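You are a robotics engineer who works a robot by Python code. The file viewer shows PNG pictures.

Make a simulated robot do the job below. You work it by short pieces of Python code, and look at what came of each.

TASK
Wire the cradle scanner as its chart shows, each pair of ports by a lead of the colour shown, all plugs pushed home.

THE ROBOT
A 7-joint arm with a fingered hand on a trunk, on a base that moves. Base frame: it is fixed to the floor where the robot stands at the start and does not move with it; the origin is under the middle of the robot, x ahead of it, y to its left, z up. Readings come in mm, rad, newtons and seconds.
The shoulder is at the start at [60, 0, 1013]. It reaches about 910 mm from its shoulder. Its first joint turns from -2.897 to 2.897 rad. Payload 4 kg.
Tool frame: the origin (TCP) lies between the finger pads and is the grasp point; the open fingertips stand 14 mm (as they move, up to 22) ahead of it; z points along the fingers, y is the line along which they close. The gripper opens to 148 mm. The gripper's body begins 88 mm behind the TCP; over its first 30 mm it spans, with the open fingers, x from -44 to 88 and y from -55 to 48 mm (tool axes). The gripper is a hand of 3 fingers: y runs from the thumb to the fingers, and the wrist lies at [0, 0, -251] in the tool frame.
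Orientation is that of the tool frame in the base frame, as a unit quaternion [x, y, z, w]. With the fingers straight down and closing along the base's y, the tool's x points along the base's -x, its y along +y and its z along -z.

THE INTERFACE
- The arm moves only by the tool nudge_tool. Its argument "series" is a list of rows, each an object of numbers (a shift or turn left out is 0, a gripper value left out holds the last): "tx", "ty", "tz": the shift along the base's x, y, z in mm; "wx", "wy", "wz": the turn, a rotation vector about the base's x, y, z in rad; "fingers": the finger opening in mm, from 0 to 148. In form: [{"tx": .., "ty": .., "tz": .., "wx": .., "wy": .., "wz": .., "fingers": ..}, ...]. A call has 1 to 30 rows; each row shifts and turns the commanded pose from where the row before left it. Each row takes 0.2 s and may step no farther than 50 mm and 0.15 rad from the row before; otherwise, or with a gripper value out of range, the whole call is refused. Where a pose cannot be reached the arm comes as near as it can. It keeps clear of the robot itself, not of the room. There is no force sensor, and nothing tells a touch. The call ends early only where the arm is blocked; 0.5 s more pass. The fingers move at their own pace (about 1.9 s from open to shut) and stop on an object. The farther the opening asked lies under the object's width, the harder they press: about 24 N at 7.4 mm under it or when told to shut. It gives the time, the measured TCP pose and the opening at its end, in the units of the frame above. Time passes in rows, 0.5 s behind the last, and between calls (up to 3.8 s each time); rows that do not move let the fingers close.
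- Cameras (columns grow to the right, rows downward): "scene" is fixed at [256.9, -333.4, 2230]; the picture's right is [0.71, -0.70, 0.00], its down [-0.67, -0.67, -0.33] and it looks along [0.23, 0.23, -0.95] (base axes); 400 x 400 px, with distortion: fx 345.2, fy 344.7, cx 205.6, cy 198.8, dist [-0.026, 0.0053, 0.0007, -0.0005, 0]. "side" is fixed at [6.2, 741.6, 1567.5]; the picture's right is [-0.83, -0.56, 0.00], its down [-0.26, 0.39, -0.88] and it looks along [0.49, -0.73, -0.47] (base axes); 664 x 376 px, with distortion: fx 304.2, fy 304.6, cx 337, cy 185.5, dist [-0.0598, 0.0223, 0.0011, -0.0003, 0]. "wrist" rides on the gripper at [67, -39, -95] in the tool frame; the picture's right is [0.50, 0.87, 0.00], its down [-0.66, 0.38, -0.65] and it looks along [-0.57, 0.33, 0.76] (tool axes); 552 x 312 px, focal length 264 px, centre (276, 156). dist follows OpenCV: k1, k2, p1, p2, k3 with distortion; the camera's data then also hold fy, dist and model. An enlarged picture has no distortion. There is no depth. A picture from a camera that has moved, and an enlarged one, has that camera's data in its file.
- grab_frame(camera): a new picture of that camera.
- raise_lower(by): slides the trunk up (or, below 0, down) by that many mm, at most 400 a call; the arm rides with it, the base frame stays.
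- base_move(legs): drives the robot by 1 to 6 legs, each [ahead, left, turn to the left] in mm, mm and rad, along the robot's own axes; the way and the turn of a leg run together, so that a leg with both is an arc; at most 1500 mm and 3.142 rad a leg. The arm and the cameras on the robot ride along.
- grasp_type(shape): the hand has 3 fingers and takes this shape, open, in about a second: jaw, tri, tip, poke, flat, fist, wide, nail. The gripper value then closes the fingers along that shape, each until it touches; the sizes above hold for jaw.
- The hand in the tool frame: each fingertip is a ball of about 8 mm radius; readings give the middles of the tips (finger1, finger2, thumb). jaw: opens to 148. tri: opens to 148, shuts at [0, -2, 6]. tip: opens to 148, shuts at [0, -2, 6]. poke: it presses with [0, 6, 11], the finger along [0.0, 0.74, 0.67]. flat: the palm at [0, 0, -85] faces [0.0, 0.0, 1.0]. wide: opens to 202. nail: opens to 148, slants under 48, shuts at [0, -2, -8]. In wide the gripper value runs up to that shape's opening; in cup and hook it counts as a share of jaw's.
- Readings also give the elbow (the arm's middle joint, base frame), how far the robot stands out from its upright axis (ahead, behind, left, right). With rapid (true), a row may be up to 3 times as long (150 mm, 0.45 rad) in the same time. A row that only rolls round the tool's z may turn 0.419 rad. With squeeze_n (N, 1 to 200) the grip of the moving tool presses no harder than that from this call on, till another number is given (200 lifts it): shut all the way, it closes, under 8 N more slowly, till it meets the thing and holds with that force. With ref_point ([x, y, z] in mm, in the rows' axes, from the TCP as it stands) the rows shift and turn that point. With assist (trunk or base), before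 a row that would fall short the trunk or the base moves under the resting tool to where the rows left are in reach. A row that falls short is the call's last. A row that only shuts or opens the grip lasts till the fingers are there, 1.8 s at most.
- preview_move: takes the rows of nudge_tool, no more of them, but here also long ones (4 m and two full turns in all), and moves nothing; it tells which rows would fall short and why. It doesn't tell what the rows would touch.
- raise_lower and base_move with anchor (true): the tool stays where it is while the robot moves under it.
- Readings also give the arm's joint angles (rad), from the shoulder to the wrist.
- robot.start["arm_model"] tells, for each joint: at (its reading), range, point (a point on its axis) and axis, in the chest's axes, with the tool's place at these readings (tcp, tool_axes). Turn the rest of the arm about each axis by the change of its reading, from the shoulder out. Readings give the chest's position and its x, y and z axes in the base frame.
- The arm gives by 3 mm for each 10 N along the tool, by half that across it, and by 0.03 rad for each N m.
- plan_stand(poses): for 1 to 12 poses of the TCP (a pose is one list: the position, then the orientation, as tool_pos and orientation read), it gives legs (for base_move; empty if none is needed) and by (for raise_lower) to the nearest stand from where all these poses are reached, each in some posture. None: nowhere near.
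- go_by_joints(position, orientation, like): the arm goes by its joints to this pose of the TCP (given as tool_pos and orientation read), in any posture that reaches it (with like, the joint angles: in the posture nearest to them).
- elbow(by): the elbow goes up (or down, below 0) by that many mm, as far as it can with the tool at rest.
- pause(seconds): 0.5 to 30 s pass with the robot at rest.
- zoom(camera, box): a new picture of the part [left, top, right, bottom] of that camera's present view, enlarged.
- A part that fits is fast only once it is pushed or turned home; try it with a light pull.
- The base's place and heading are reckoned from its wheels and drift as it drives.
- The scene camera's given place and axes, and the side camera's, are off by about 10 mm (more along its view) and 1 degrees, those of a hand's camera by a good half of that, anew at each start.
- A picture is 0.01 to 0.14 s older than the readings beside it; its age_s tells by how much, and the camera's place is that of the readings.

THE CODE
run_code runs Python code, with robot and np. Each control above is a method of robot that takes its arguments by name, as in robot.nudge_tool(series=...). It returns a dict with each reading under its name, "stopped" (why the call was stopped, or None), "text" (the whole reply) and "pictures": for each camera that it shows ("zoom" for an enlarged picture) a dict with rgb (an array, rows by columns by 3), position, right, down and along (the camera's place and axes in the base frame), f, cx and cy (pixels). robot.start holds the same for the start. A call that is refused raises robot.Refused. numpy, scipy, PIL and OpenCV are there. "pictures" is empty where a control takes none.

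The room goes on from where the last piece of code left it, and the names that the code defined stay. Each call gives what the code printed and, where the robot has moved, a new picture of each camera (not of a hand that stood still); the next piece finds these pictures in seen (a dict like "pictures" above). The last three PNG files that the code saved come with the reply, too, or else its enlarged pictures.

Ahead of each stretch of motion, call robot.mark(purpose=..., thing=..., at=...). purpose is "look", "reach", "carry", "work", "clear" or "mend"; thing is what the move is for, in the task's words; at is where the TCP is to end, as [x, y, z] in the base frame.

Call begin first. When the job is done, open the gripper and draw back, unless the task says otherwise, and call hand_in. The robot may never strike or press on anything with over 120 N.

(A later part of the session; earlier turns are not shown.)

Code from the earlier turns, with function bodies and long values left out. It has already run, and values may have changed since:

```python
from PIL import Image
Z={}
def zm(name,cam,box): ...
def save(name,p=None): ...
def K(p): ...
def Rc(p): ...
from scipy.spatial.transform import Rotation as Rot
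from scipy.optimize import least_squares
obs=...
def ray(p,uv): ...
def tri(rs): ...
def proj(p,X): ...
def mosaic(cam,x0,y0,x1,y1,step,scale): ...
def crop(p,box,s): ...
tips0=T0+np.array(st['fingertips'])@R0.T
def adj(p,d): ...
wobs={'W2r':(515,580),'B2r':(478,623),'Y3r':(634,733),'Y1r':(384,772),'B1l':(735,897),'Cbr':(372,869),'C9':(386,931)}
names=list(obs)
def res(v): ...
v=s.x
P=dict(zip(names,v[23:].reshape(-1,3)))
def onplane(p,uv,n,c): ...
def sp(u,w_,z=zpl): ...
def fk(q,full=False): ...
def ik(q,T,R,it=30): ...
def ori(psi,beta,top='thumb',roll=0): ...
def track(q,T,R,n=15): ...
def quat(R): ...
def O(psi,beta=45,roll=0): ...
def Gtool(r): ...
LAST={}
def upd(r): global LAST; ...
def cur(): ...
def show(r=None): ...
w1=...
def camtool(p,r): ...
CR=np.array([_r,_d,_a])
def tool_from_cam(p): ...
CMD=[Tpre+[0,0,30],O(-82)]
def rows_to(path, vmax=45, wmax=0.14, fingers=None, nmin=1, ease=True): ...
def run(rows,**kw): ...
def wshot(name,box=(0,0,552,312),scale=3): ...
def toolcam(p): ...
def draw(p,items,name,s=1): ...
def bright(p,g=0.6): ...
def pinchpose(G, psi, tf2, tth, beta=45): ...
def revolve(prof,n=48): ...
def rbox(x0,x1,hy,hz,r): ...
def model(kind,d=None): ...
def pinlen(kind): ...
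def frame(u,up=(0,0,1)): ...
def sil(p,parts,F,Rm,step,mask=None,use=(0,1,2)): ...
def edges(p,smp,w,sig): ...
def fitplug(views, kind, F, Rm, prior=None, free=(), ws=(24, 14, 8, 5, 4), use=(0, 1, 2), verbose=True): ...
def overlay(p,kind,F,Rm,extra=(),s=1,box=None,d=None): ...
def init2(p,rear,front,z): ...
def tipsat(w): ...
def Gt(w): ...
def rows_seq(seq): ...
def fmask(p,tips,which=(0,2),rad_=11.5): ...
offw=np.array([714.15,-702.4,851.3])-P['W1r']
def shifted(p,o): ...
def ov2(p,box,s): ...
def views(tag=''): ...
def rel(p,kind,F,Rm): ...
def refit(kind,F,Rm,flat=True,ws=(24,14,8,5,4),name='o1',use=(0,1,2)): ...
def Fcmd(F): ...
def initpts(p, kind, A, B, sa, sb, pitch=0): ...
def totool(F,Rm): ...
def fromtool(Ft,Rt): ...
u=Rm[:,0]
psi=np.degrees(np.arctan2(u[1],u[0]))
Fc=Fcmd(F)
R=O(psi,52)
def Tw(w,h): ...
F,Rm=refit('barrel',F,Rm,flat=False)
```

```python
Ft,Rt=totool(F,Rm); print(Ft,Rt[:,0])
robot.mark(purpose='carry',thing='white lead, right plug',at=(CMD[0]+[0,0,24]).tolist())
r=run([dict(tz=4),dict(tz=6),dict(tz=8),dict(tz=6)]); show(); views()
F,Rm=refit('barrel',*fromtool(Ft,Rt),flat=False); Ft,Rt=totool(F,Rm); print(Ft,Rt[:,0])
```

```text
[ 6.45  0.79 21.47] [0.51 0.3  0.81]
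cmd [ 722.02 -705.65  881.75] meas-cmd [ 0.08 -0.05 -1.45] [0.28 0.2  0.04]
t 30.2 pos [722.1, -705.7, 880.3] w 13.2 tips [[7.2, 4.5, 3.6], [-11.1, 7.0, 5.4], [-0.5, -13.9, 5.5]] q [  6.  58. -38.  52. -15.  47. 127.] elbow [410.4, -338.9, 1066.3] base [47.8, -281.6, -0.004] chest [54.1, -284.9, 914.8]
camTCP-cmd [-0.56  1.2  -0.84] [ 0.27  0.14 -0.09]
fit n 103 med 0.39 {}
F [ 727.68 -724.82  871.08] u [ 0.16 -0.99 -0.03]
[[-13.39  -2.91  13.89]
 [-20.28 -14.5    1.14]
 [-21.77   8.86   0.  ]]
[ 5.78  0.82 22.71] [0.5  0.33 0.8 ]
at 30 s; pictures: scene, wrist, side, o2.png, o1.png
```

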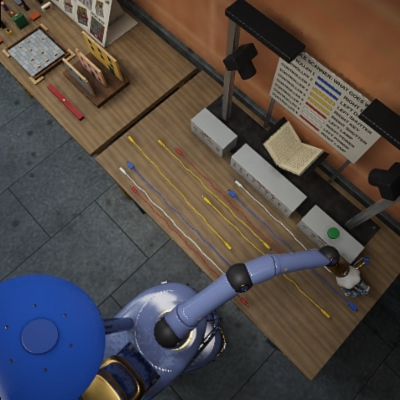

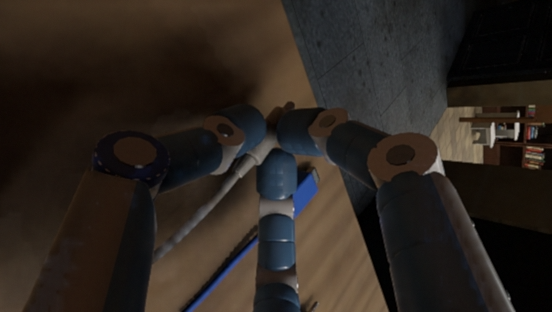

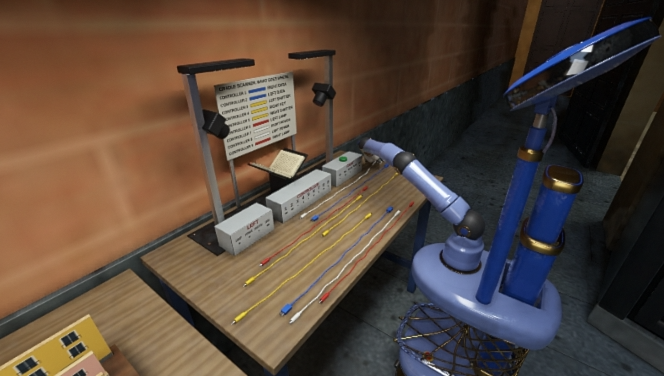

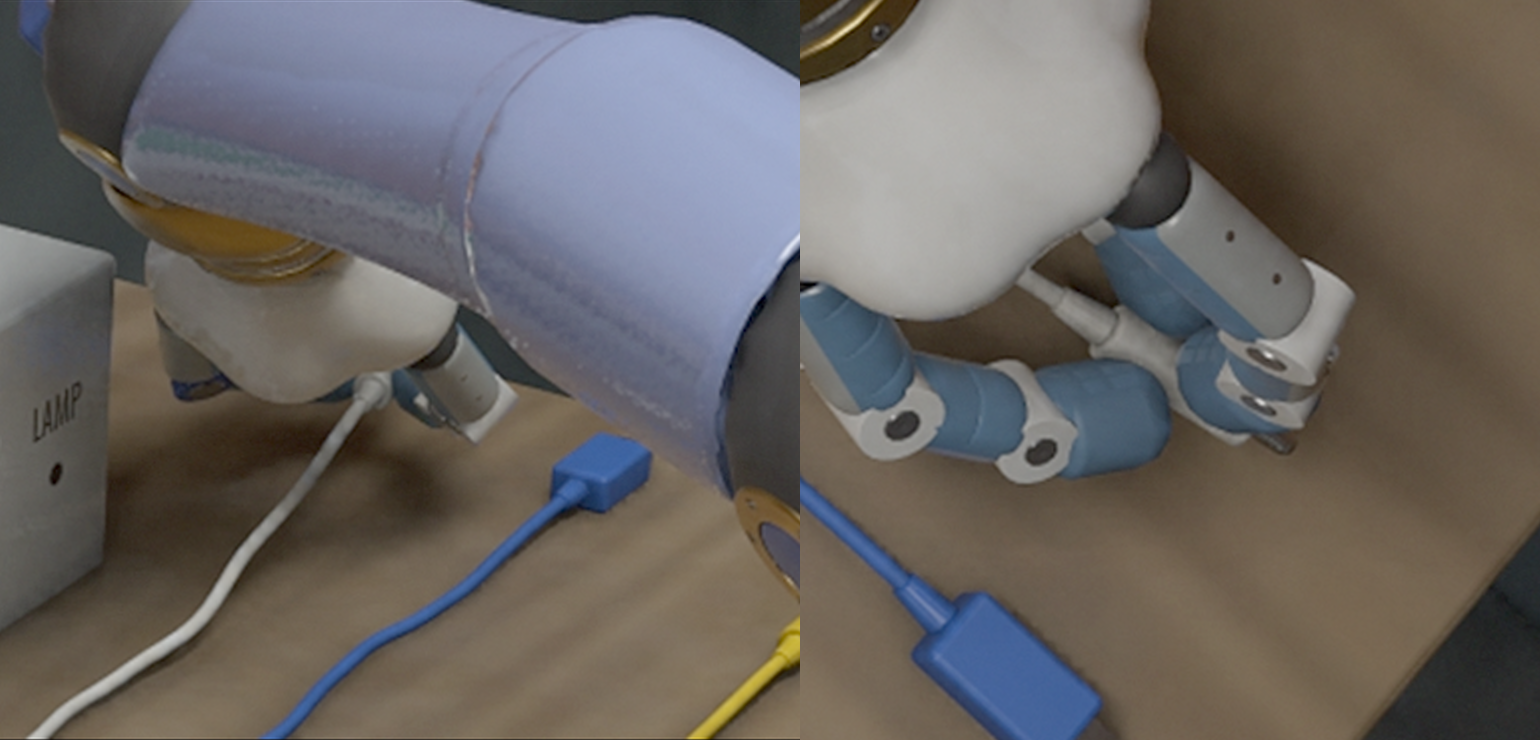

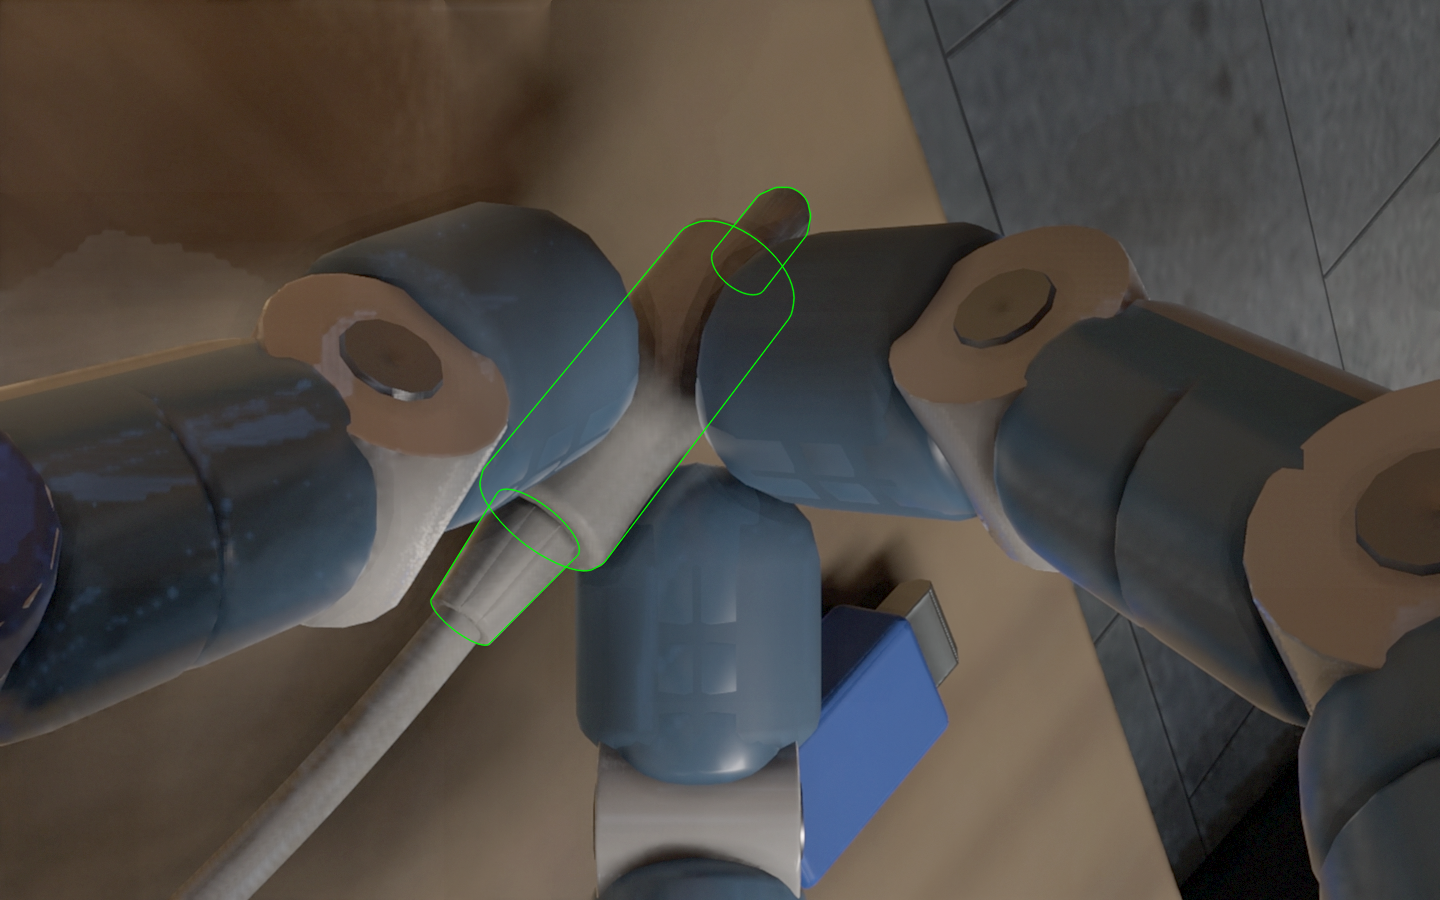

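```python
from scipy.interpolate import CubicSpline, PchipInterpolator
from scipy.spatial.transform import Slerp, RotationSpline
def curve(way,vmax=35,wmax=0.13,fingers=None,nmin=2,ref=np.zeros(3)):
    # smooth path of a tool point (ref, tool axes) through waypoints [(point,R)], eased at both ends
    Ps=[CMD[0]+CMD[1]@ref]+[np.array(p[0],float) for p in way]; Rs=[CMD[1]]+[p[1] for p in way]
    L=[max(np.linalg.norm(Ps[i+1]-Ps[i])/vmax,Rot.from_matrix(Rs[i+1]@Rs[i].T).magnitude()/wmax,0.3) for i in range(len(way))]
    cum=np.r_[0,np.cumsum(L)]
    sp_=PchipInterpolator(cum,np.array(Ps)); sl=Slerp(cum,Rot.from_matrix(np.array(Rs)))
    n=max(nmin,int(np.ceil(cum[-1]))+1)
    while True:
        w=np.ones(n)
        if n>=3: w[0]=w[-1]=0.5
        s_=np.minimum(np.cumsum(w)/w.sum()*cum[-1],cum[-1])
        seq=[]
        for k,t in enumerate(s_):
            R=sl(t).as_matrix(); seq.append((sp_(t)-R@ref,R,fingers if k==0 else None))
        rows=rows_seq(seq)
        if all(np.linalg.norm([r['tx'],r['ty'],r['tz']])<48 and np.linalg.norm([r['wx'],r['wy'],r['wz']])<0.148 for r in rows): return rows
        n+=1
def prev(rows):
    t=robot.preview_move(series=rows[:30])['text']; print('preview:',t[:400])
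port=P['R_POWER']+offw
Gp=Gt(14)
Fgoal=port-[34,0,0]
Rg=O(0,52)
Ggoal=Fgoal-Rg@(Ft-Gp)
G0=CMD[0]+CMD[1]@Gp; print(G0,Ggoal)
rows=curve([((690,-665,890),O(-58,52)),((660,-590,893),O(-25,52)),((668,-540,889),O(-5,52)),(Ggoal,Rg)],vmax=24,wmax=0.12,ref=Gp)
print(len(rows)); prev(rows)
robot.mark(purpose='carry',thing='white lead, right plug to RIGHT POWER',at=(Ggoal-Rg@Gp).tolist())
r=run(rows); show(); views()
F,Rm=refit('barrel',*fromtool(Ft,Rt),flat=False); print(totool(F,Rm)[0],totool(F,Rm)[1][:,0])
wshot('Wf'); Image.fromarray(bright(Z['Wf'])['rgb']).save('o3.png')
```

```text
[ 722.06 -705.85  872.26] [ 699.53 -529.8   884.43]
14
preview: every row is in reach
fingertips at the last pose, as now bent (base frame): [[708.0, -530.0, 899.0], [700.0, -541.0, 886.0], [699.0, -518.0, 885.0]]
cmd [ 699.33 -529.8   893.92] meas-cmd [0.37 1.9  2.28] [ 0.17  0.06 -0.27]
t 33.5 pos [699.7, -527.9, 896.2] w 11.2 tips [[12.3, 7.5, 5.5], [-11.8, 6.4, 6.0], [-0.2, -13.1, 6.1]] q [ 77.  40.  64. 100. -38.  13.  58.] elbow [195.1, -499.3, 1159.1] base [47.8, -281.6, -0.004] chest [54.0, -285.0, 914.3]
camTCP-cmd [-0.22  0.82  1.23] [ 0.08  0.14 -0.18]
fit n 110 med 0.54 {}
F [ 714.51 -519.88  892.81] u [ 0.97 -0.13 -0.19]
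[[ -2.88  -9.7    9.9 ]
 [-10.67 -22.32  -9.14]
 [-13.3    0.22  -9.45]]
[11.19 -4.09 13.53] [0.33 0.33 0.88]
camTCP-cmd [-0.22  0.82  1.23] [ 0.08  0.14 -0.18]
at 34 s; pictures: scene, wrist, side, o2.png, o1.png, o3.png
```

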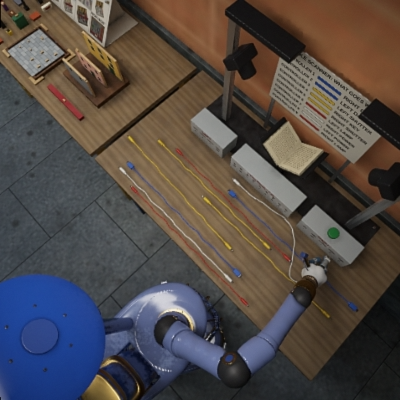

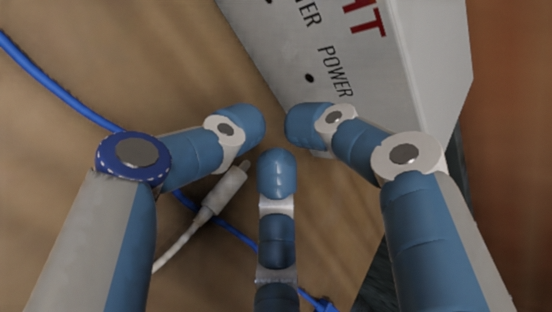

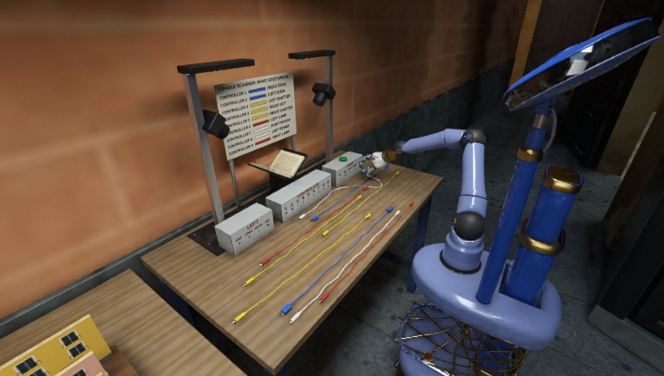

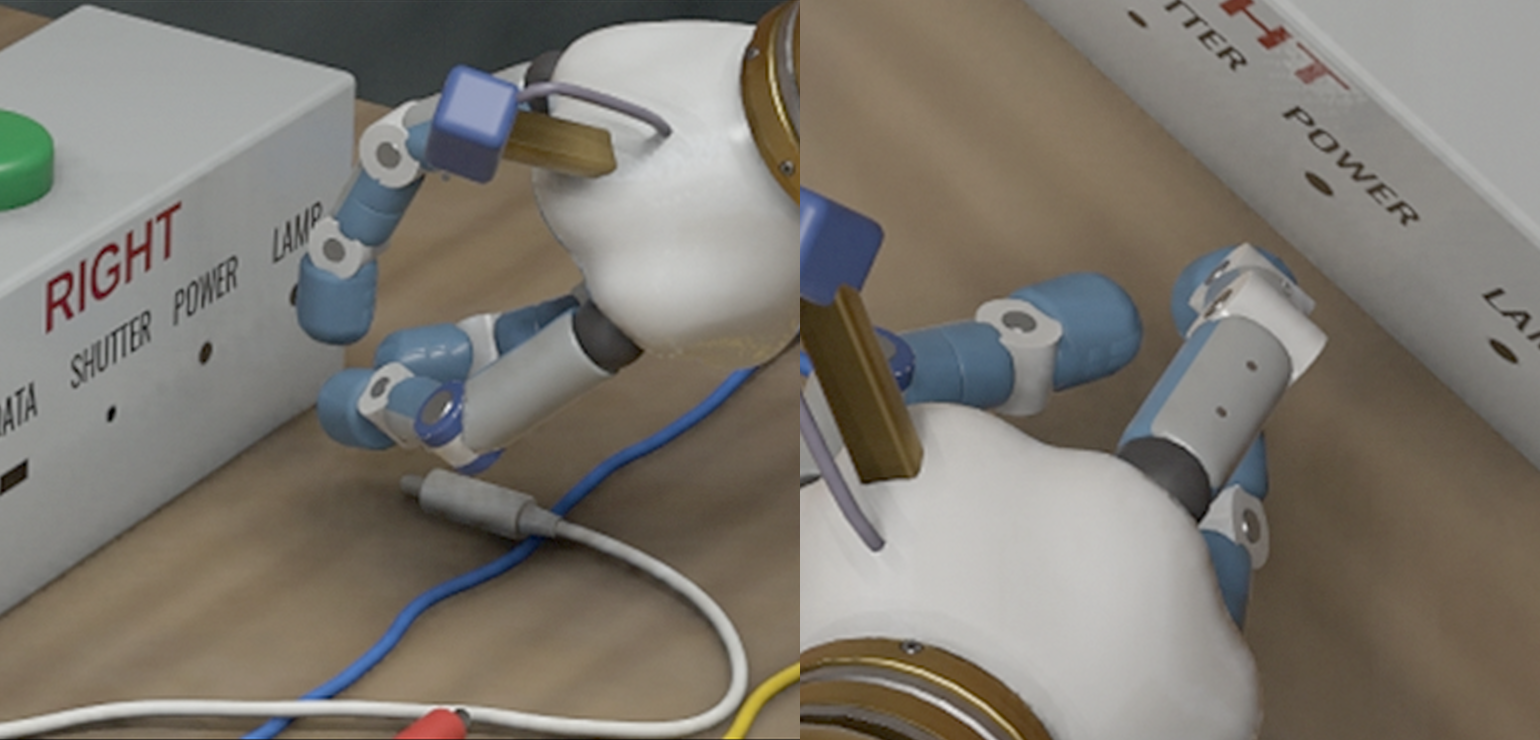

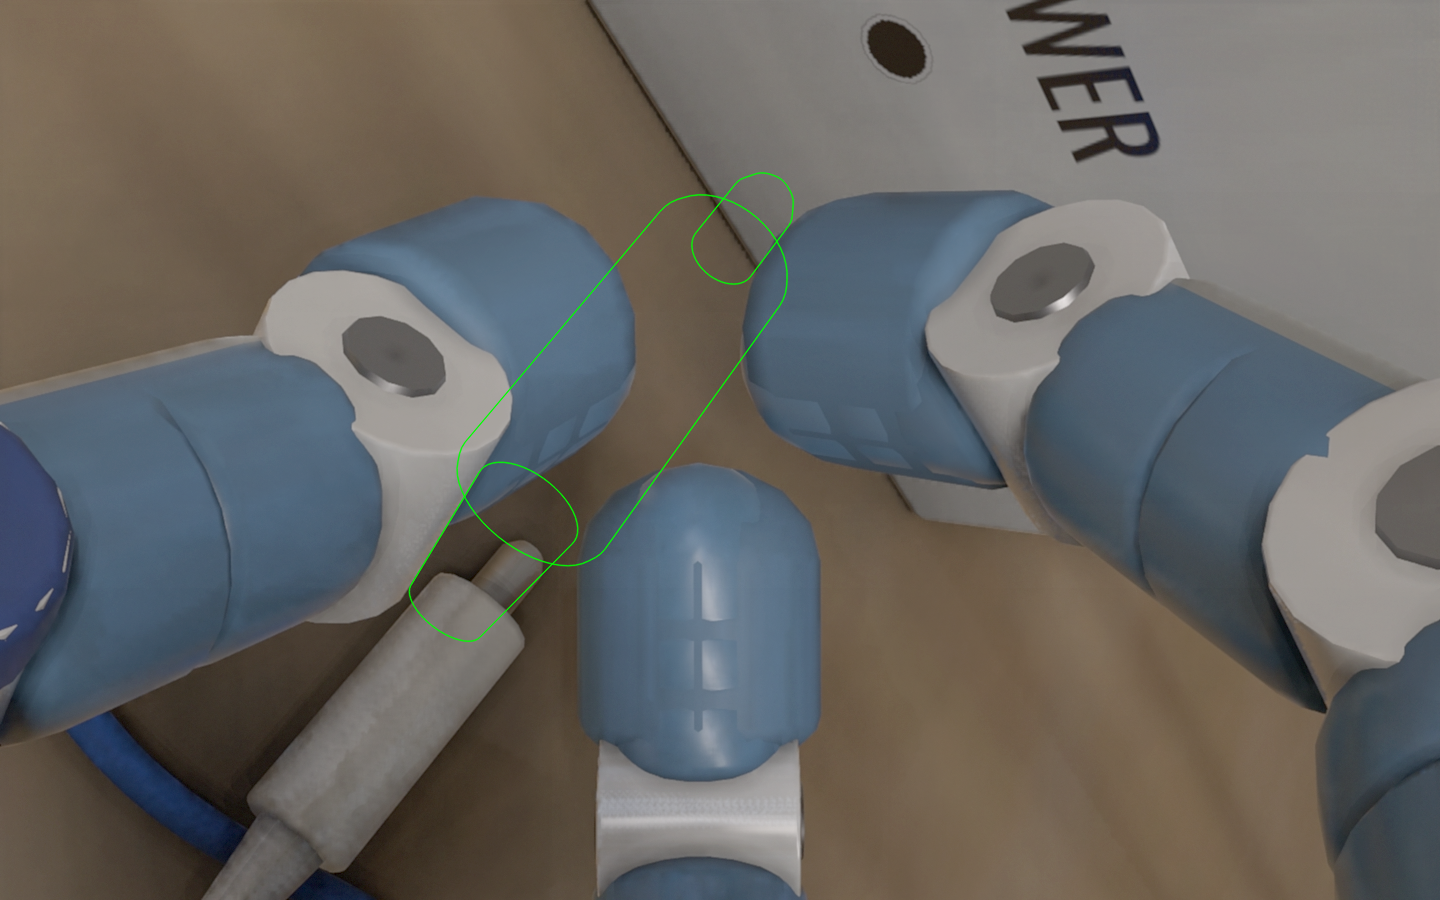

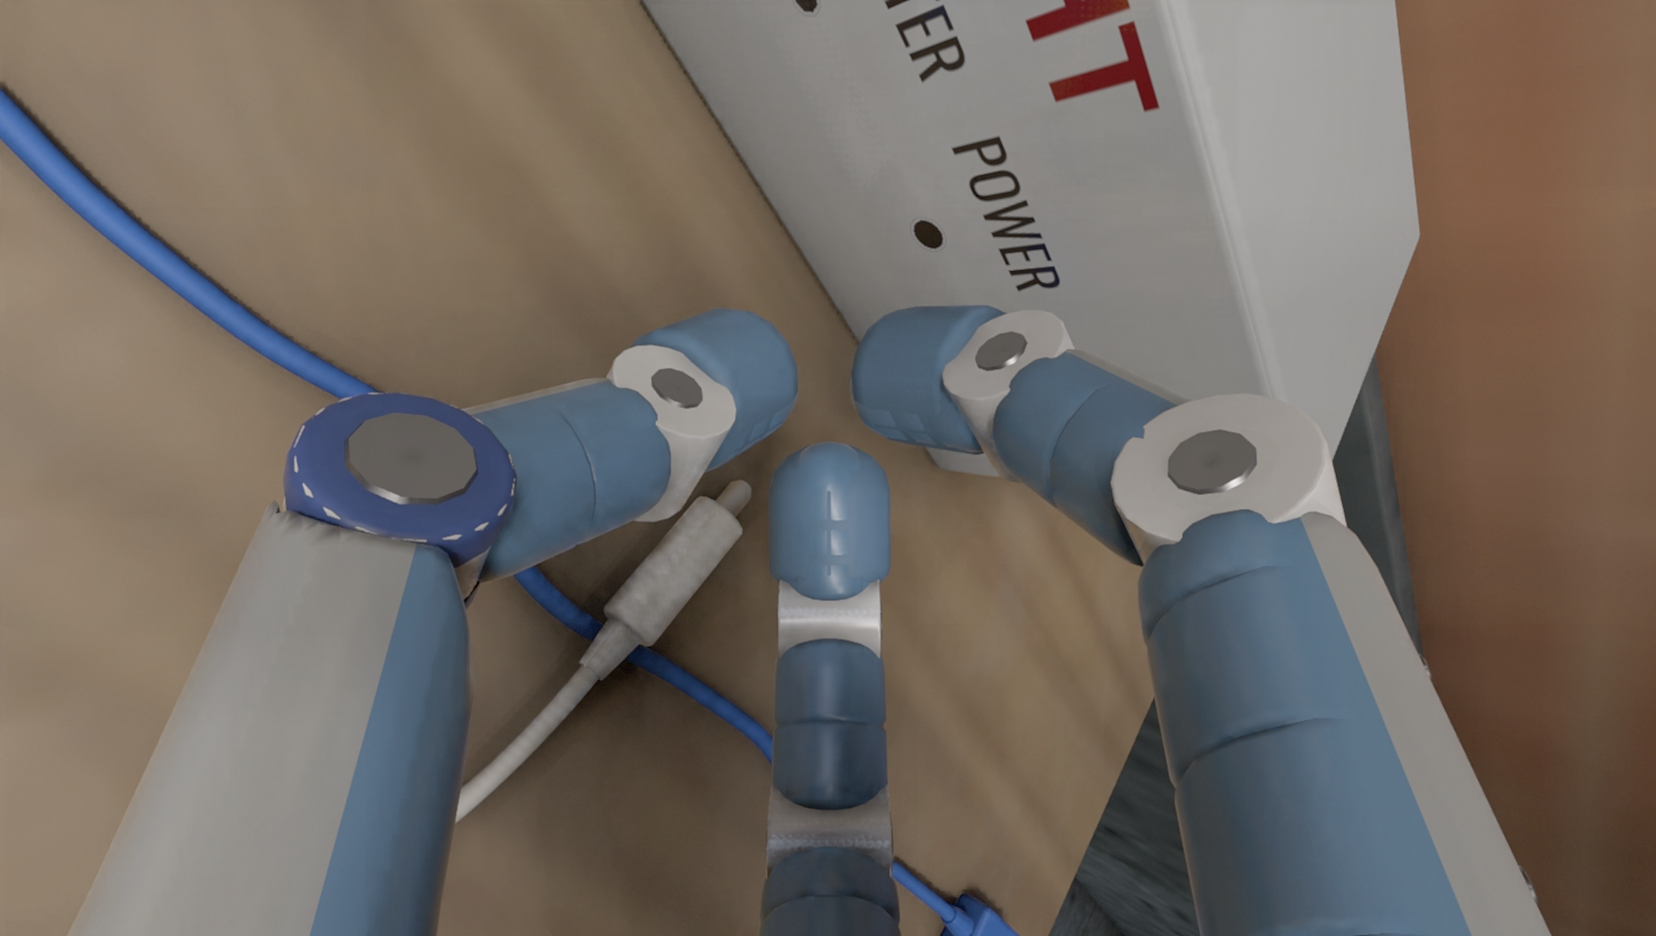

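```python
Z['Wf0']=Z['Wf']
WO={'W0':wobs,'W1':w1,'W2':{'W1r':(533,250),'B1r':(657,329),'Y2r':(668,581)},'W3':{'W1r':(652,245),'B1r':(795,351)},'W4':{'W1r':(750,372),'B1r':(921,477)},
    'Wf0':{'R_POWER':(928.5,233.5),'R_SHUT':(806,-3),'Rbr':(936,466)}}
def mount(p,m):
    # m: shift and turn of the camera in its own axes
    Rm=Rc(p);U,_,Vt=np.linalg.svd(Rm);Rm=U@Vt
    q=dict(p); R2=Rot.from_rotvec(m[3:6]).as_matrix()@Rm
    q.update(position=np.array(p['position'])+Rm.T@m[:3],right=R2[0],down=R2[1],along=R2[2]); return q
def drift(X,d): return (np.atleast_2d(X)-[700,-300,0])@Rot.from_rotvec([0,0,d[2]]).as_matrix().T+[700+d[0],-300+d[1],0]
nW=list(WO)
def res2(v):
    S=adj(Z['S'],v[:6]);D=adj(Z['D'],v[6:12]);m=v[12:18]; zp,zpl,x0,k,ztop=v[18:23]; dr=v[23:26]; nz=v[26:26+6*len(nW)].reshape(-1,6); X=v[26+6*len(nW):].reshape(-1,3)
    r=[v[:3]/10,v[3:6]/0.015,v[6:9]/10,v[9:12]/0.015,m[:3]/[3,3,5],m[3:]/0.008,dr/[10,10,0.01],(nz/[.7,.7,.7,.002,.002,.002]).ravel()]
    w=np.array([0.7]*18+[1.2]*18+[2.5]*16)[:,None]
    r.append(((proj(S,X)-np.array([obs[n][0] for n in names]))/w).ravel())
    r.append(((proj(D,X)-np.array([obs[n][1] for n in names]))/w).ravel())
    r.append((X[:18,2]-zp)/0.1); r.append((X[:18,0]-x0-k*X[:18,1])/0.1); r.append((X[18:36,2]-zpl)/0.4)
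    for n in names[36:]:
        if n[1] in 'tk': r.append([(X[names.index(n),2]-ztop)/1])
    hD=adj(hD0,v[6:12]);hS=adj(hS0,v[:6])
    r.append((proj(hD,tips0)-np.array([(758,998),(140,805),(584,678)])).ravel()/8)
    r.append((proj(hS,tips0[1:])-np.array([(527,150),(690,790)])).ravel()/8)
    for i,nm in enumerate(nW):
        W=adj(mount(Z[nm],m),nz[i]); XX=X if nm=='W0' else drift(X,dr)
        for n,uv in WO[nm].items(): r.append((proj(W,XX[names.index(n)])-uv)/(4 if n[1]=='b' else 2))
    return np.concatenate(r)
b=robot.start['pictures']
hD0=dict(b['side'],f=b['side']['f']*15,cx=(b['side']['cx']-425)*15,cy=(b['side']['cy']-150)*15); hD0.pop('fy')
hS0=dict(b['scene'],f=b['scene']['f']*15,cx=(b['scene']['cx']-150)*15,cy=(b['scene']['cy']-285)*15); hS0.pop('fy')
v0=np.r_[v[:12],np.zeros(6),v[18:23],np.zeros(3+6*len(nW)),v[23:]]
s=least_squares(res2,v0,x_scale='jac'); v2=s.x
C=np.linalg.inv(s.jac.T@s.jac); sd=np.sqrt(np.diag(C))
print(s.cost,len(s.fun)-len(v0)); print('mount',v2[12:15],sd[12:15],v2[15:18]*57.3,sd[15:18]*57.3); print(v2[18:23],v2[21]*1000,'drift',v2[23:25],v2[25]*57.3)
P2=dict(zip(names,v2[26+6*len(nW):].reshape(-1,3)))
for k in ('R_POWER','C7','C1','L_LAMP','W1r'): print(k,P2[k],drift(P2[k],v2[23:26]))
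```

```text
29.646757394612642 177
mount [-1.14 -0.46  5.72] [1.34 1.17 1.77] [-0.09  0.14 -0.1 ] [0.15 0.18 0.2 ]
[878.52 845.49 757.93   0.01 931.87] 13.602754417655937 drift [ 2.46 -9.14] -0.07020081560498302
R_POWER [ 750.87 -519.9   878.53] [[ 753.06 -529.1   878.53]]
C7 [ 755.07 -211.79  878.53] [[ 757.63 -221.    878.53]]
C1 [757.95   3.23 878.49] [[760.77  -5.98 878.49]]
L_LAMP [761.24 242.91 878.52] [[764.36 233.69 878.52]]
W1r [ 710.18 -695.9   845.41] [[ 712.15 -705.06  845.41]]
at 34 s; pictures: none, as the robot has not moved
```

```python
MNT=np.array([-0.6,-0.3,4.3,0,0,0]); CT0=np.array([67.3,-38.9,-94.6]); CT=CT0+CR.T@MNT[:3]
dS,dD=v2[:6].copy(),v2[6:12].copy(); DR=v2[23:26].copy()
PC={k:drift(x,DR)[0] for k,x in P2.items()}; ZT=839.8
def fixed(p,cam):
    # a fixed camera, calibrated and put into the present odometry frame
    q=adj(p,dS if cam=='scene' else dD); Rz=Rot.from_rotvec([0,0,DR[2]]).as_matrix()
    q['position']=drift(q['position'],DR)[0]
    for k in('right','down','along'): q[k]=Rz@q[k]
    return q
def wshot(name,box=(0,0,552,312),scale=3,quiet=False):
    step=(184,104) if scale<=3 else (92,52)
    p=mount(mosaic('wrist',*box,step,scale),MNT); p['rd']={k:v_ for k,v_ in LAST.items() if k!='pictures'}; p['cmd']=(CMD[0].copy(),CMD[1].copy()); Z[name]=p
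    if not quiet: print('camTCP-cmd',tool_from_cam(p)[0]-CMD[0],np.degrees(Rot.from_matrix(tool_from_cam(p)[1]@CMD[1].T).as_rotvec()))
    return p
def fshot(cam,X,half=None,scale=10):
    b0=robot.start['pictures'][cam]; c=np.round(proj(fixed(b0,cam),X)).astype(int)
    H,W=b0['rgb'].shape[:2]
    hx,hy=half or ((33,19) if cam=='side' else (20,20))
    c=np.clip(c,[hx,hy],[W-hx,H-hy])
    return fixed(mosaic(cam,c[0]-hx,c[1]-hy,c[0]+hx,c[1]+hy,(2*hx,2*hy),scale),cam)
def views(X=None,box=(160,60,400,220),pair=True):
    wshot('Wz',box,6)
    X=cur()[0] if X is None else X
    Z['hD']=fshot('side',X); Z['hS']=fshot('scene',X)
    if pair:
        a=crop(bright(Z['hD']),(130,5,530,375),1.5)['rgb'];b=crop(bright(Z['hS']),(15,15,385,385),1.5)['rgb']
        Image.fromarray(np.hstack([a,b])).save('o2.png')
def refit(kind,F,Rm,flat=True,ws=(24,14,8,5,4),name='o1',use=(0,1,2),key='Wz',ks=1,s=0.7):
    p=Z[key]; m=fmask(p,LAST['fingertips'])
    F,Rm=fitplug([(p,m,ks)],kind,F,Rm,prior=(lambda F,R:[R[2,0]*300,R[2,1]*300*(kind=='usb')]) if flat else None,ws=ws,use=use)
    print('F',F,'u',Rm[:,0],'psi',np.degrees(np.arctan2(Rm[1,0],Rm[0,0])).round(1)); print(rel(p,kind,F,Rm))
    if name: Image.fromarray(overlay(p,kind,F,Rm,s=s)).save(name+'.png')
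    return F,Rm
p=wshot('Wz',(160,100,360,260),6)
F,Rm=init2(p,((627/3-160)*6,(625/3-100)*6),((718/3-160)*6,(515/3-100)*6),846.5)
F,Rm=refit('barrel',F,Rm,flat=False)
for uv in ((530,580),(600,632),(640,657),(700,692),(760,740)): print(onplane(mount(Z['Wf0'],MNT),uv,(0,0,1),842))
print(ray(mount(Z['Wf0'],MNT),(928.5,233.5)),onplane(mount(Z['Wf0'],MNT),(928.5,233.5),(0,0,1),878.5))
```

```text
camTCP-cmd [-0.22  0.82  1.23] [ 0.08  0.14 -0.18]
fit n 156 med 0.14 {}
F [ 696.42 -553.18  844.89] u [ 0.99 -0.11 -0.09] psi -6.2
[[ 8.05 25.37 59.14]
 [-1.99 13.02 41.  ]
 [-4.1  35.61 41.02]]
[ 662.88 -530.84  842.  ]
[ 663.48 -549.3   842.  ]
[ 664.58 -560.43  842.  ]
[ 666.81 -578.68  842.  ]
[ 667.14 -601.96  842.  ]
(array([ 650.49, -463.53,  980.64]), array([ 0.65, -0.42, -0.64])) [ 754.41 -530.    878.5 ]
at 34 s; pictures: o1.png
```

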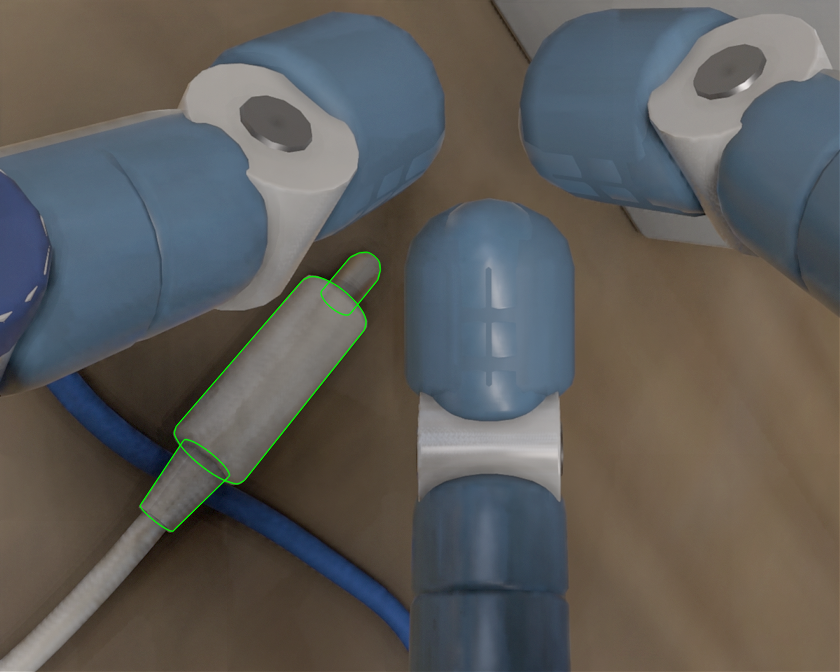

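```python
ZC=849.4   # tip centres when they touch the table
def Gpin(r_,z=4.7): return np.array([-0.433*r_,-0.25*r_,z])
def pickposes(Fc,u,s=-21,beta=52,w=24,rp=13.8,psi=None,dz=0):
    psi=np.degrees(np.arctan2(u[1],u[0])) if psi is None else psi
    R=O(psi,beta); G=Fc+u*s; G[2]=ZC-0.2+dz
    Tend=G-R@Gpin(rp)
    Tpre=Tend.copy(); Tpre[2]=ZC+0.7+dz-(R@Gt(w))[2]
    return Tpre,Tend,R
Fc=Fcmd(F); Tpre,Tend,R=pickposes(Fc,Rm[:,0],s=-19.5,beta=50,dz=0.8); print(Tpre,Tend)
robot.mark(purpose='mend',thing='white lead, right plug',at=Tend.tolist())
r=run(curve([(Tpre+[0,0,20],R),(Tpre,R)],vmax=12,fingers=24),squeeze_n=5); show(); views()
F,Rm=refit('barrel',F,Rm,flat=False); print(Fcmd(F)-Fc)
```

```text
[ 678.36 -552.08  862.3 ] [ 678.36 -552.08  858.31]
cmd [ 678.36 -552.08  862.3 ] meas-cmd [0.34 0.48 1.2 ] [ 0.05 -0.17 -0.25]
t 35.2 pos [678.7, -551.6, 863.5] w 23.4 tips [[16.9, 9.9, 6.1], [-17.4, 9.9, 5.8], [-0.7, -20.3, 6.0]] q [ 72.  35.  53. 105. -37.   7.  64.] elbow [205.4, -482.9, 1173.5] base [47.8, -281.6, -0.004] chest [54.0, -285.0, 914.3]
camTCP-cmd [0.07 0.22 0.93] [-0.04 -0.05 -0.21]
fit n 154 med 0.12 {}
F [ 696.17 -553.22  846.  ] u [ 1.   -0.06 -0.02] psi -3.6
[[ -1.23  -0.71  28.31]
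 [-20.8  -16.92   5.28]
 [-19.38  17.55   4.67]]
[-0.75  0.71  1.37]
at 35 s; pictures: scene, wrist, side, o2.png, o1.png
```

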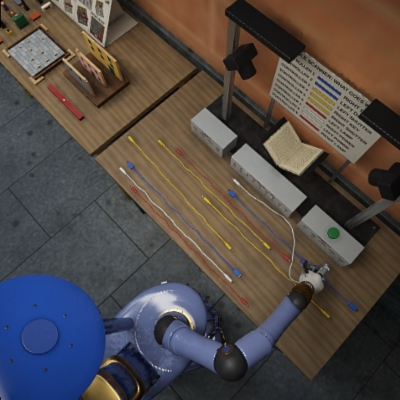

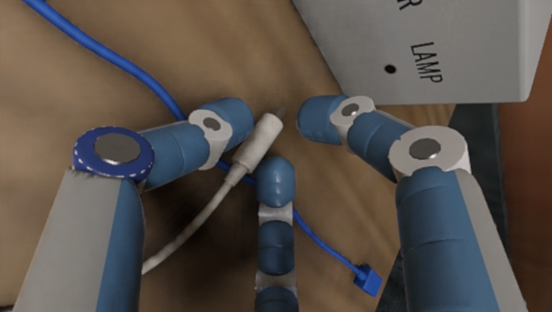

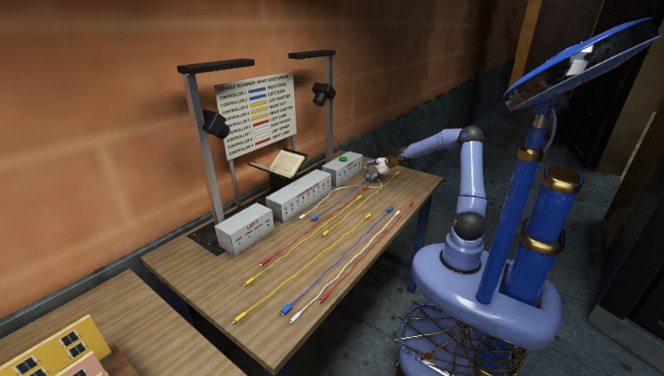

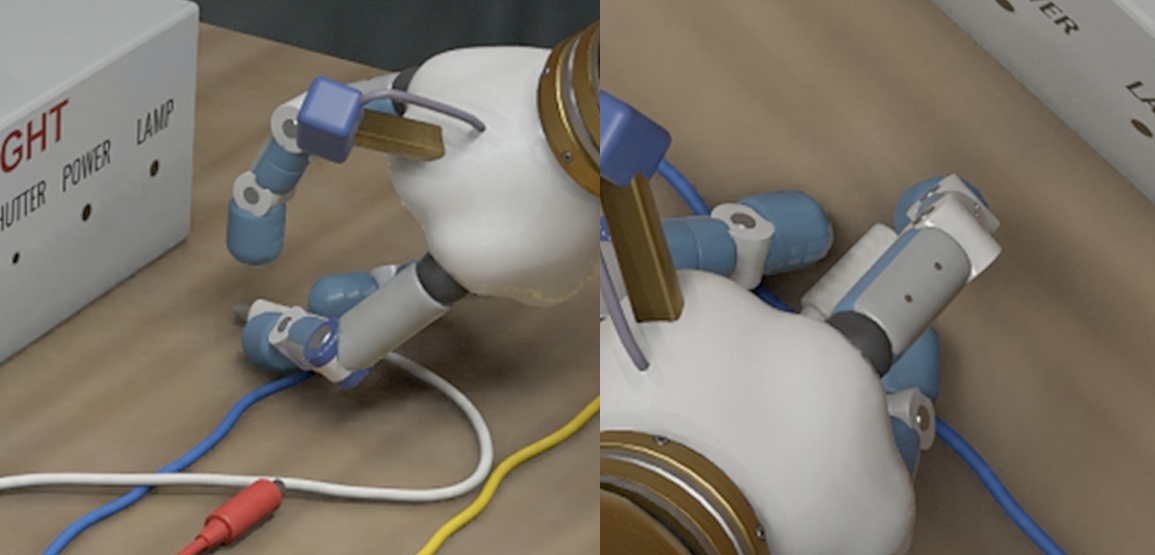

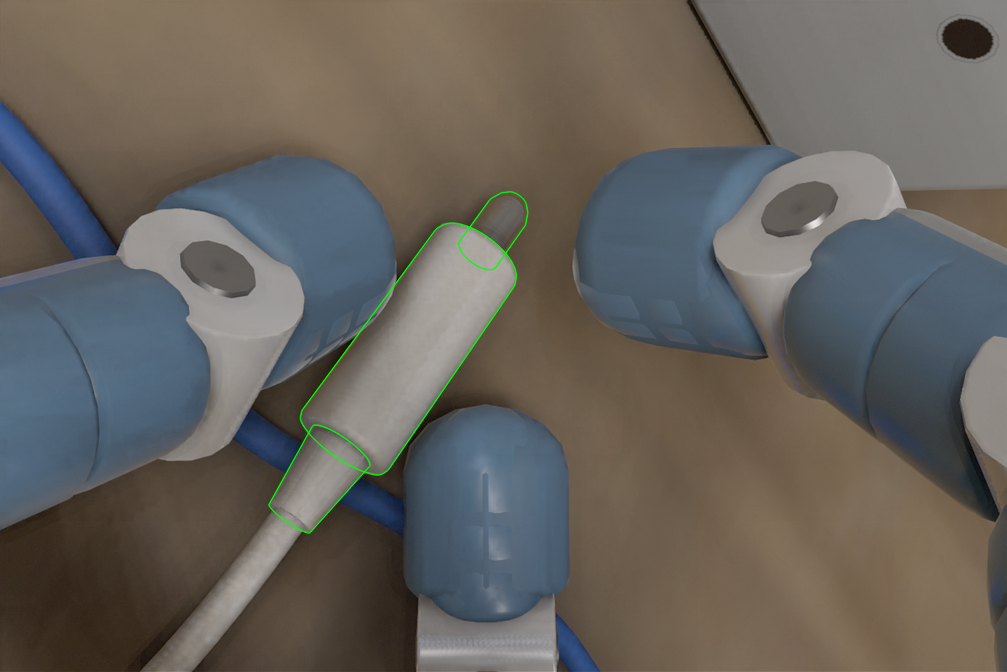

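```python
r=run([dict(tz=-2,fingers=0),dict(tz=-1.5),dict(tz=-1.2)]+[dict(tz=0)]*6,squeeze_n=5); show(); views()
F,Rm=refit('barrel',F,Rm,flat=False); Ft,Rt=totool(F,Rm); print(Ft,Rt[:,0])
```

```text
cmd [ 678.36 -552.08  857.6 ] meas-cmd [ 0.14 -0.22  0.6 ] [ 0.03 -0.21 -0.23]
t 37.1 pos [678.5, -552.3, 858.2] w 6.0 tips [[4.3, 1.7, 6.5], [-8.9, 7.4, 6.4], [-0.5, -13.2, 4.6]] q [ 72.  36.  52. 105. -37.   6.  64.] elbow [209.0, -480.5, 1172.5] base [47.8, -281.6, -0.004] chest [53.9, -285.0, 914.3]
camTCP-cmd [-0.15  1.29  2.04] [-0.04 -0.07 -0.24]
fit n 101 med 0.11 {}
F [ 696.67 -551.26  845.48] u [ 1.   -0.04 -0.02] psi -2.2
[[-10.77  -0.13  13.3 ]
 [-17.07 -11.23   6.67]
 [-18.73  11.     5.46]]
[ 1.61 -0.91 23.2 ] [0.58 0.25 0.78]
at 37 s; pictures: scene, wrist, side, o2.png, o1.png
```

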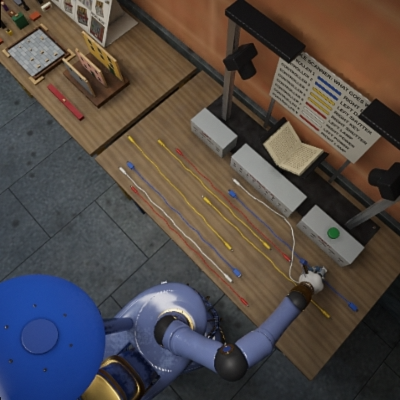

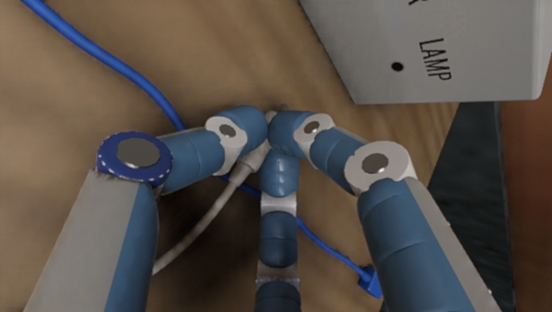

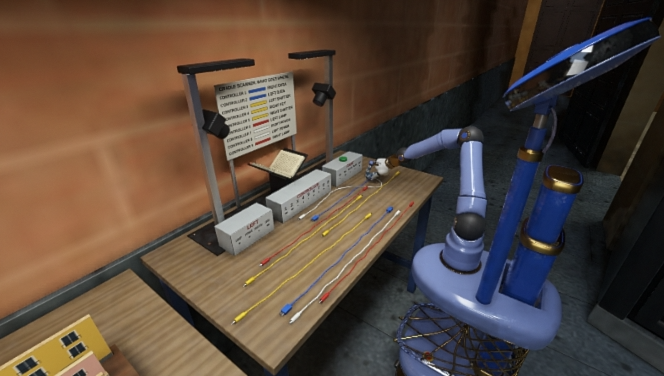

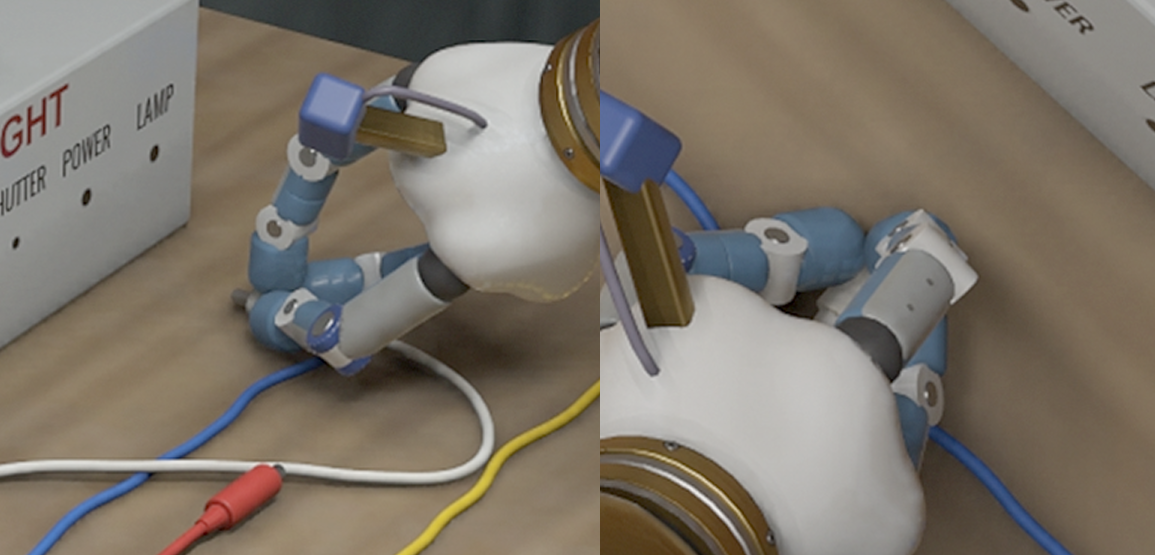

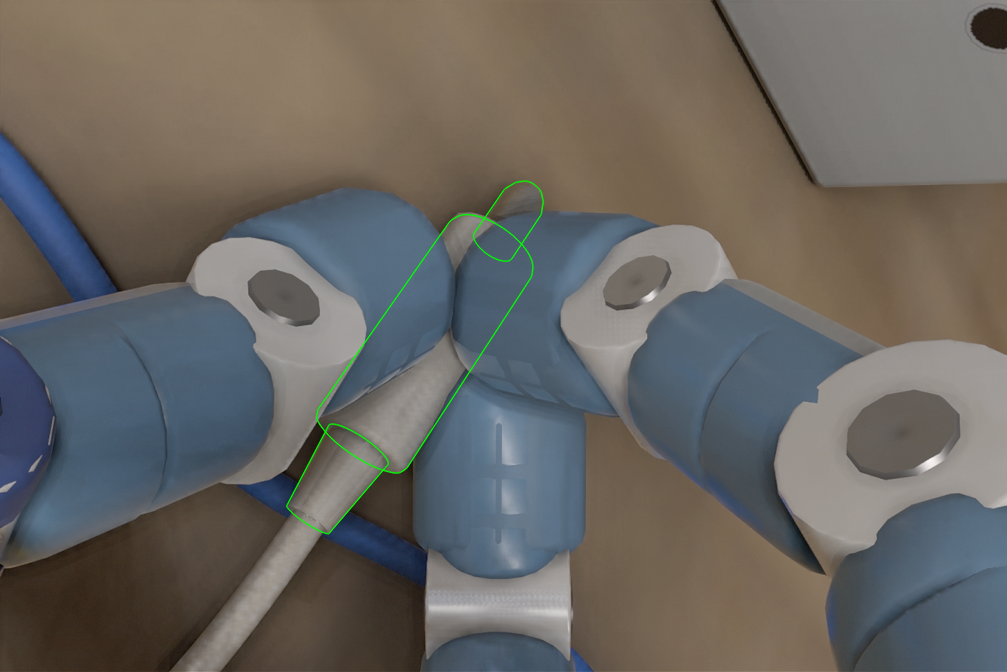

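```python
r=run([dict(tz=0,fingers=7),dict(tz=0),dict(tz=2,tx=1),dict(tz=3,tx=5),dict(tz=2,tx=8)],squeeze_n=5); show(); views()
F,Rm=refit('barrel',*fromtool(Ft,Rt),flat=False); Ft,Rt=totool(F,Rm); print(Ft,Rt[:,0])
```

```text
cmd [ 692.36 -552.08  864.6 ] meas-cmd [ 0.34 -0.32 -0.5 ] [ 0.08 -0.03 -0.12]
t 39.0 pos [692.7, -552.4, 864.1] w 7.1 tips [[9.9, 4.1, 5.8], [-10.0, 5.8, 6.0], [0.0, -10.0, 5.7]] q [ 70.  37.  52. 102. -37.   8.  64.] elbow [215.0, -484.5, 1173.6] base [47.8, -281.6, -0.004] chest [54.1, -285.1, 914.3]
camTCP-cmd [-1.11 -0.12  0.01] [ 0.02  0.01 -0.11]
fit n 79 med 0.25 {}
F [ 705.77 -547.09  850.75] u [ 0.92 -0.12 -0.38] psi -7.6
[[ -9.23  -5.32  15.97]
 [-13.77 -16.98   0.4 ]
 [-14.23   1.7    1.05]]
[ 1.86 -6.61 19.54] [0.25 0.17 0.95]
at 39 s; pictures: scene, wrist, side, o2.png, o1.png
```

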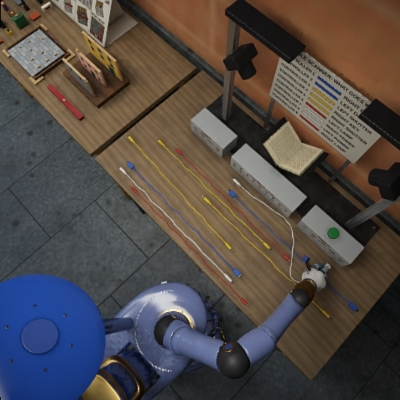

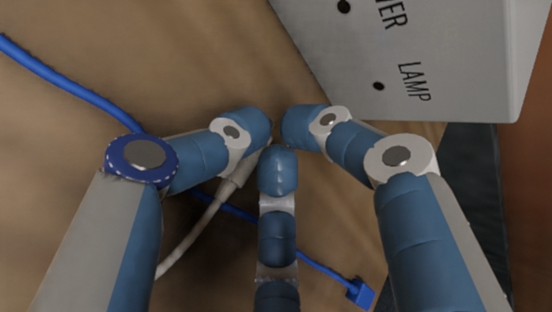

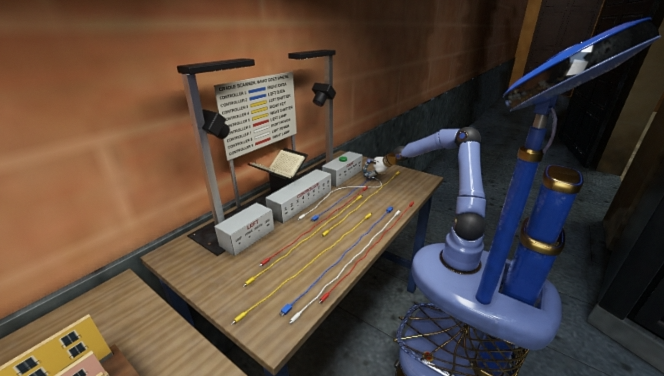

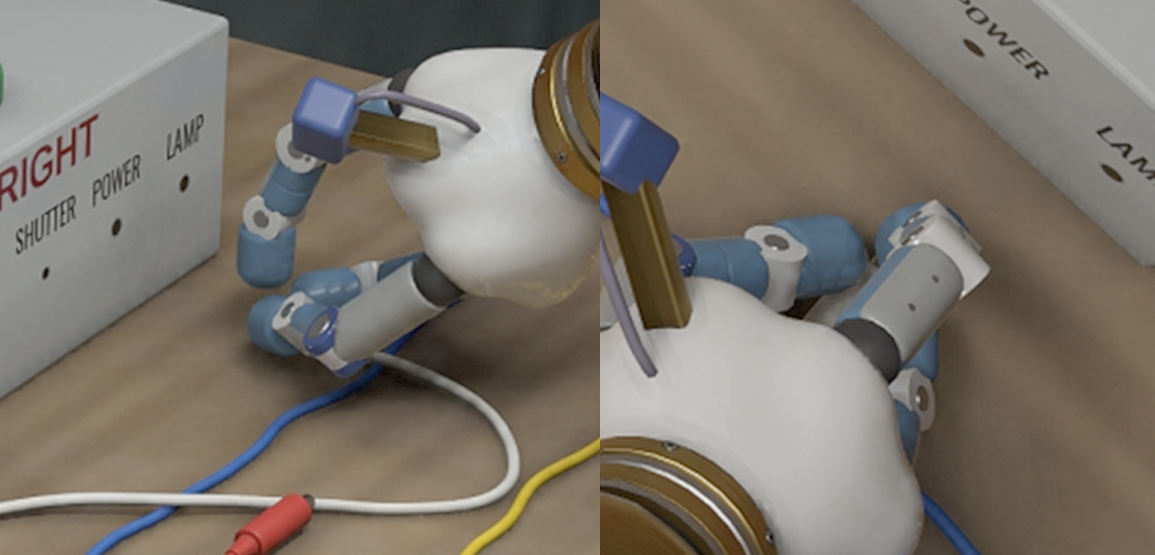

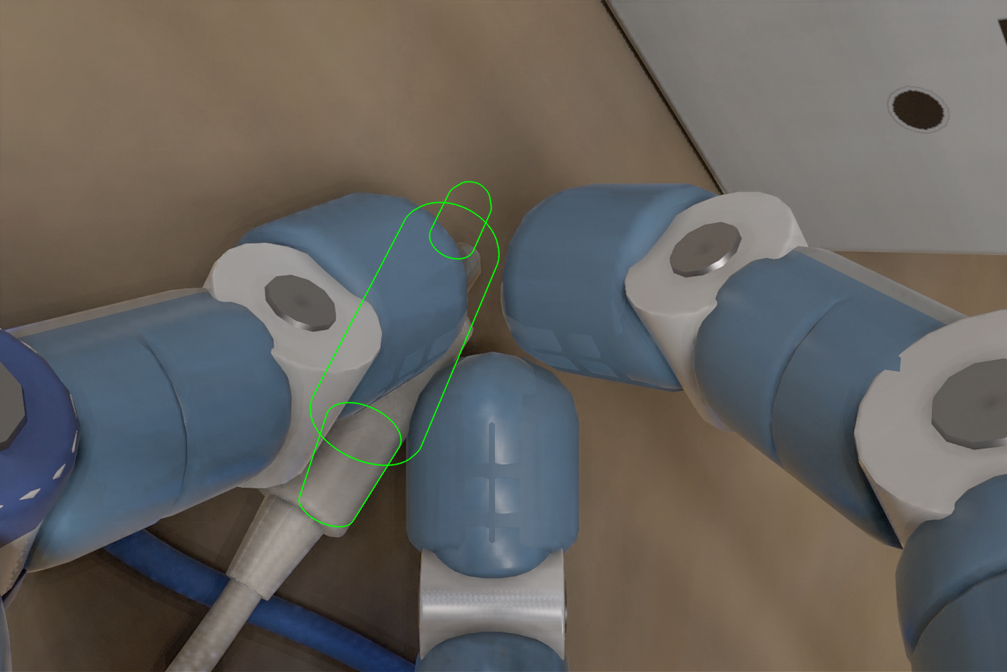

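```python
p=Z['Wz']
F,Rm=initpts(p,'barrel',(357,835),(672,357),-40,9.3); print(F,Rm[:,0])
a=onplane(p,(357,835),(0,0,1),846.3);b=onplane(p,(672,357),(0,0,1),845.8); print(a,b,np.linalg.norm(a-b))
Rm=frame(b-a);F=a+Rm[:,0]*40
Fc=Fcmd(F); Tpre,Tend,R=pickposes(Fc,Rm[:,0],s=-21,beta=47); print(Tpre,Tend)
robot.mark(purpose='mend',thing='white lead, right plug',at=Tend.tolist())
r=run([dict(fingers=24,tz=1)],squeeze_n=5) if False else None
rows=curve([(Tpre+[0,0,4],R),(Tpre,R)],vmax=4,fingers=24)
r=run(rows,squeeze_n=5); show(); views()
F,Rm=refit('barrel',F,Rm,flat=False); print(Fcmd(F)-Fc)
```

```text
[ 701.12 -554.56  844.01] [ 1. -0.  0.]
[ 660.94 -552.91  846.3 ] [ 709.46 -553.38  845.8 ] 48.523525913488136
[ 682.32 -552.97  861.4 ] [ 682.32 -552.97  857.45]
cmd [ 682.32 -552.97  861.4 ] meas-cmd [-0.12  1.27  0.8 ] [-0.27 -0.26 -0.36]
t 40.2 pos [682.2, -551.7, 862.2] w 24.1 tips [[17.4, 9.3, 5.9], [-17.4, 9.9, 6.1], [-0.1, -20.0, 6.3]] q [ 77.  42.  61. 100. -37.  16.  55.] elbow [197.8, -510.9, 1149.7] base [47.8, -281.6, -0.004] chest [54.0, -285.0, 914.3]
camTCP-cmd [0.17 0.51 0.74] [-0.19 -0.18 -0.29]
fit n 161 med 0.58 {}
F [ 701.23 -554.18  845.78] u [ 0.98 -0.07 -0.19] psi -4.2
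[[ -6.12   2.05  26.12]
 [-20.76 -17.07   1.  ]
 [-22.52  17.42   0.44]]
[-1.03 -1.37 -0.9 ]
at 40 s; pictures: scene, wrist, side, o2.png, o1.png
```

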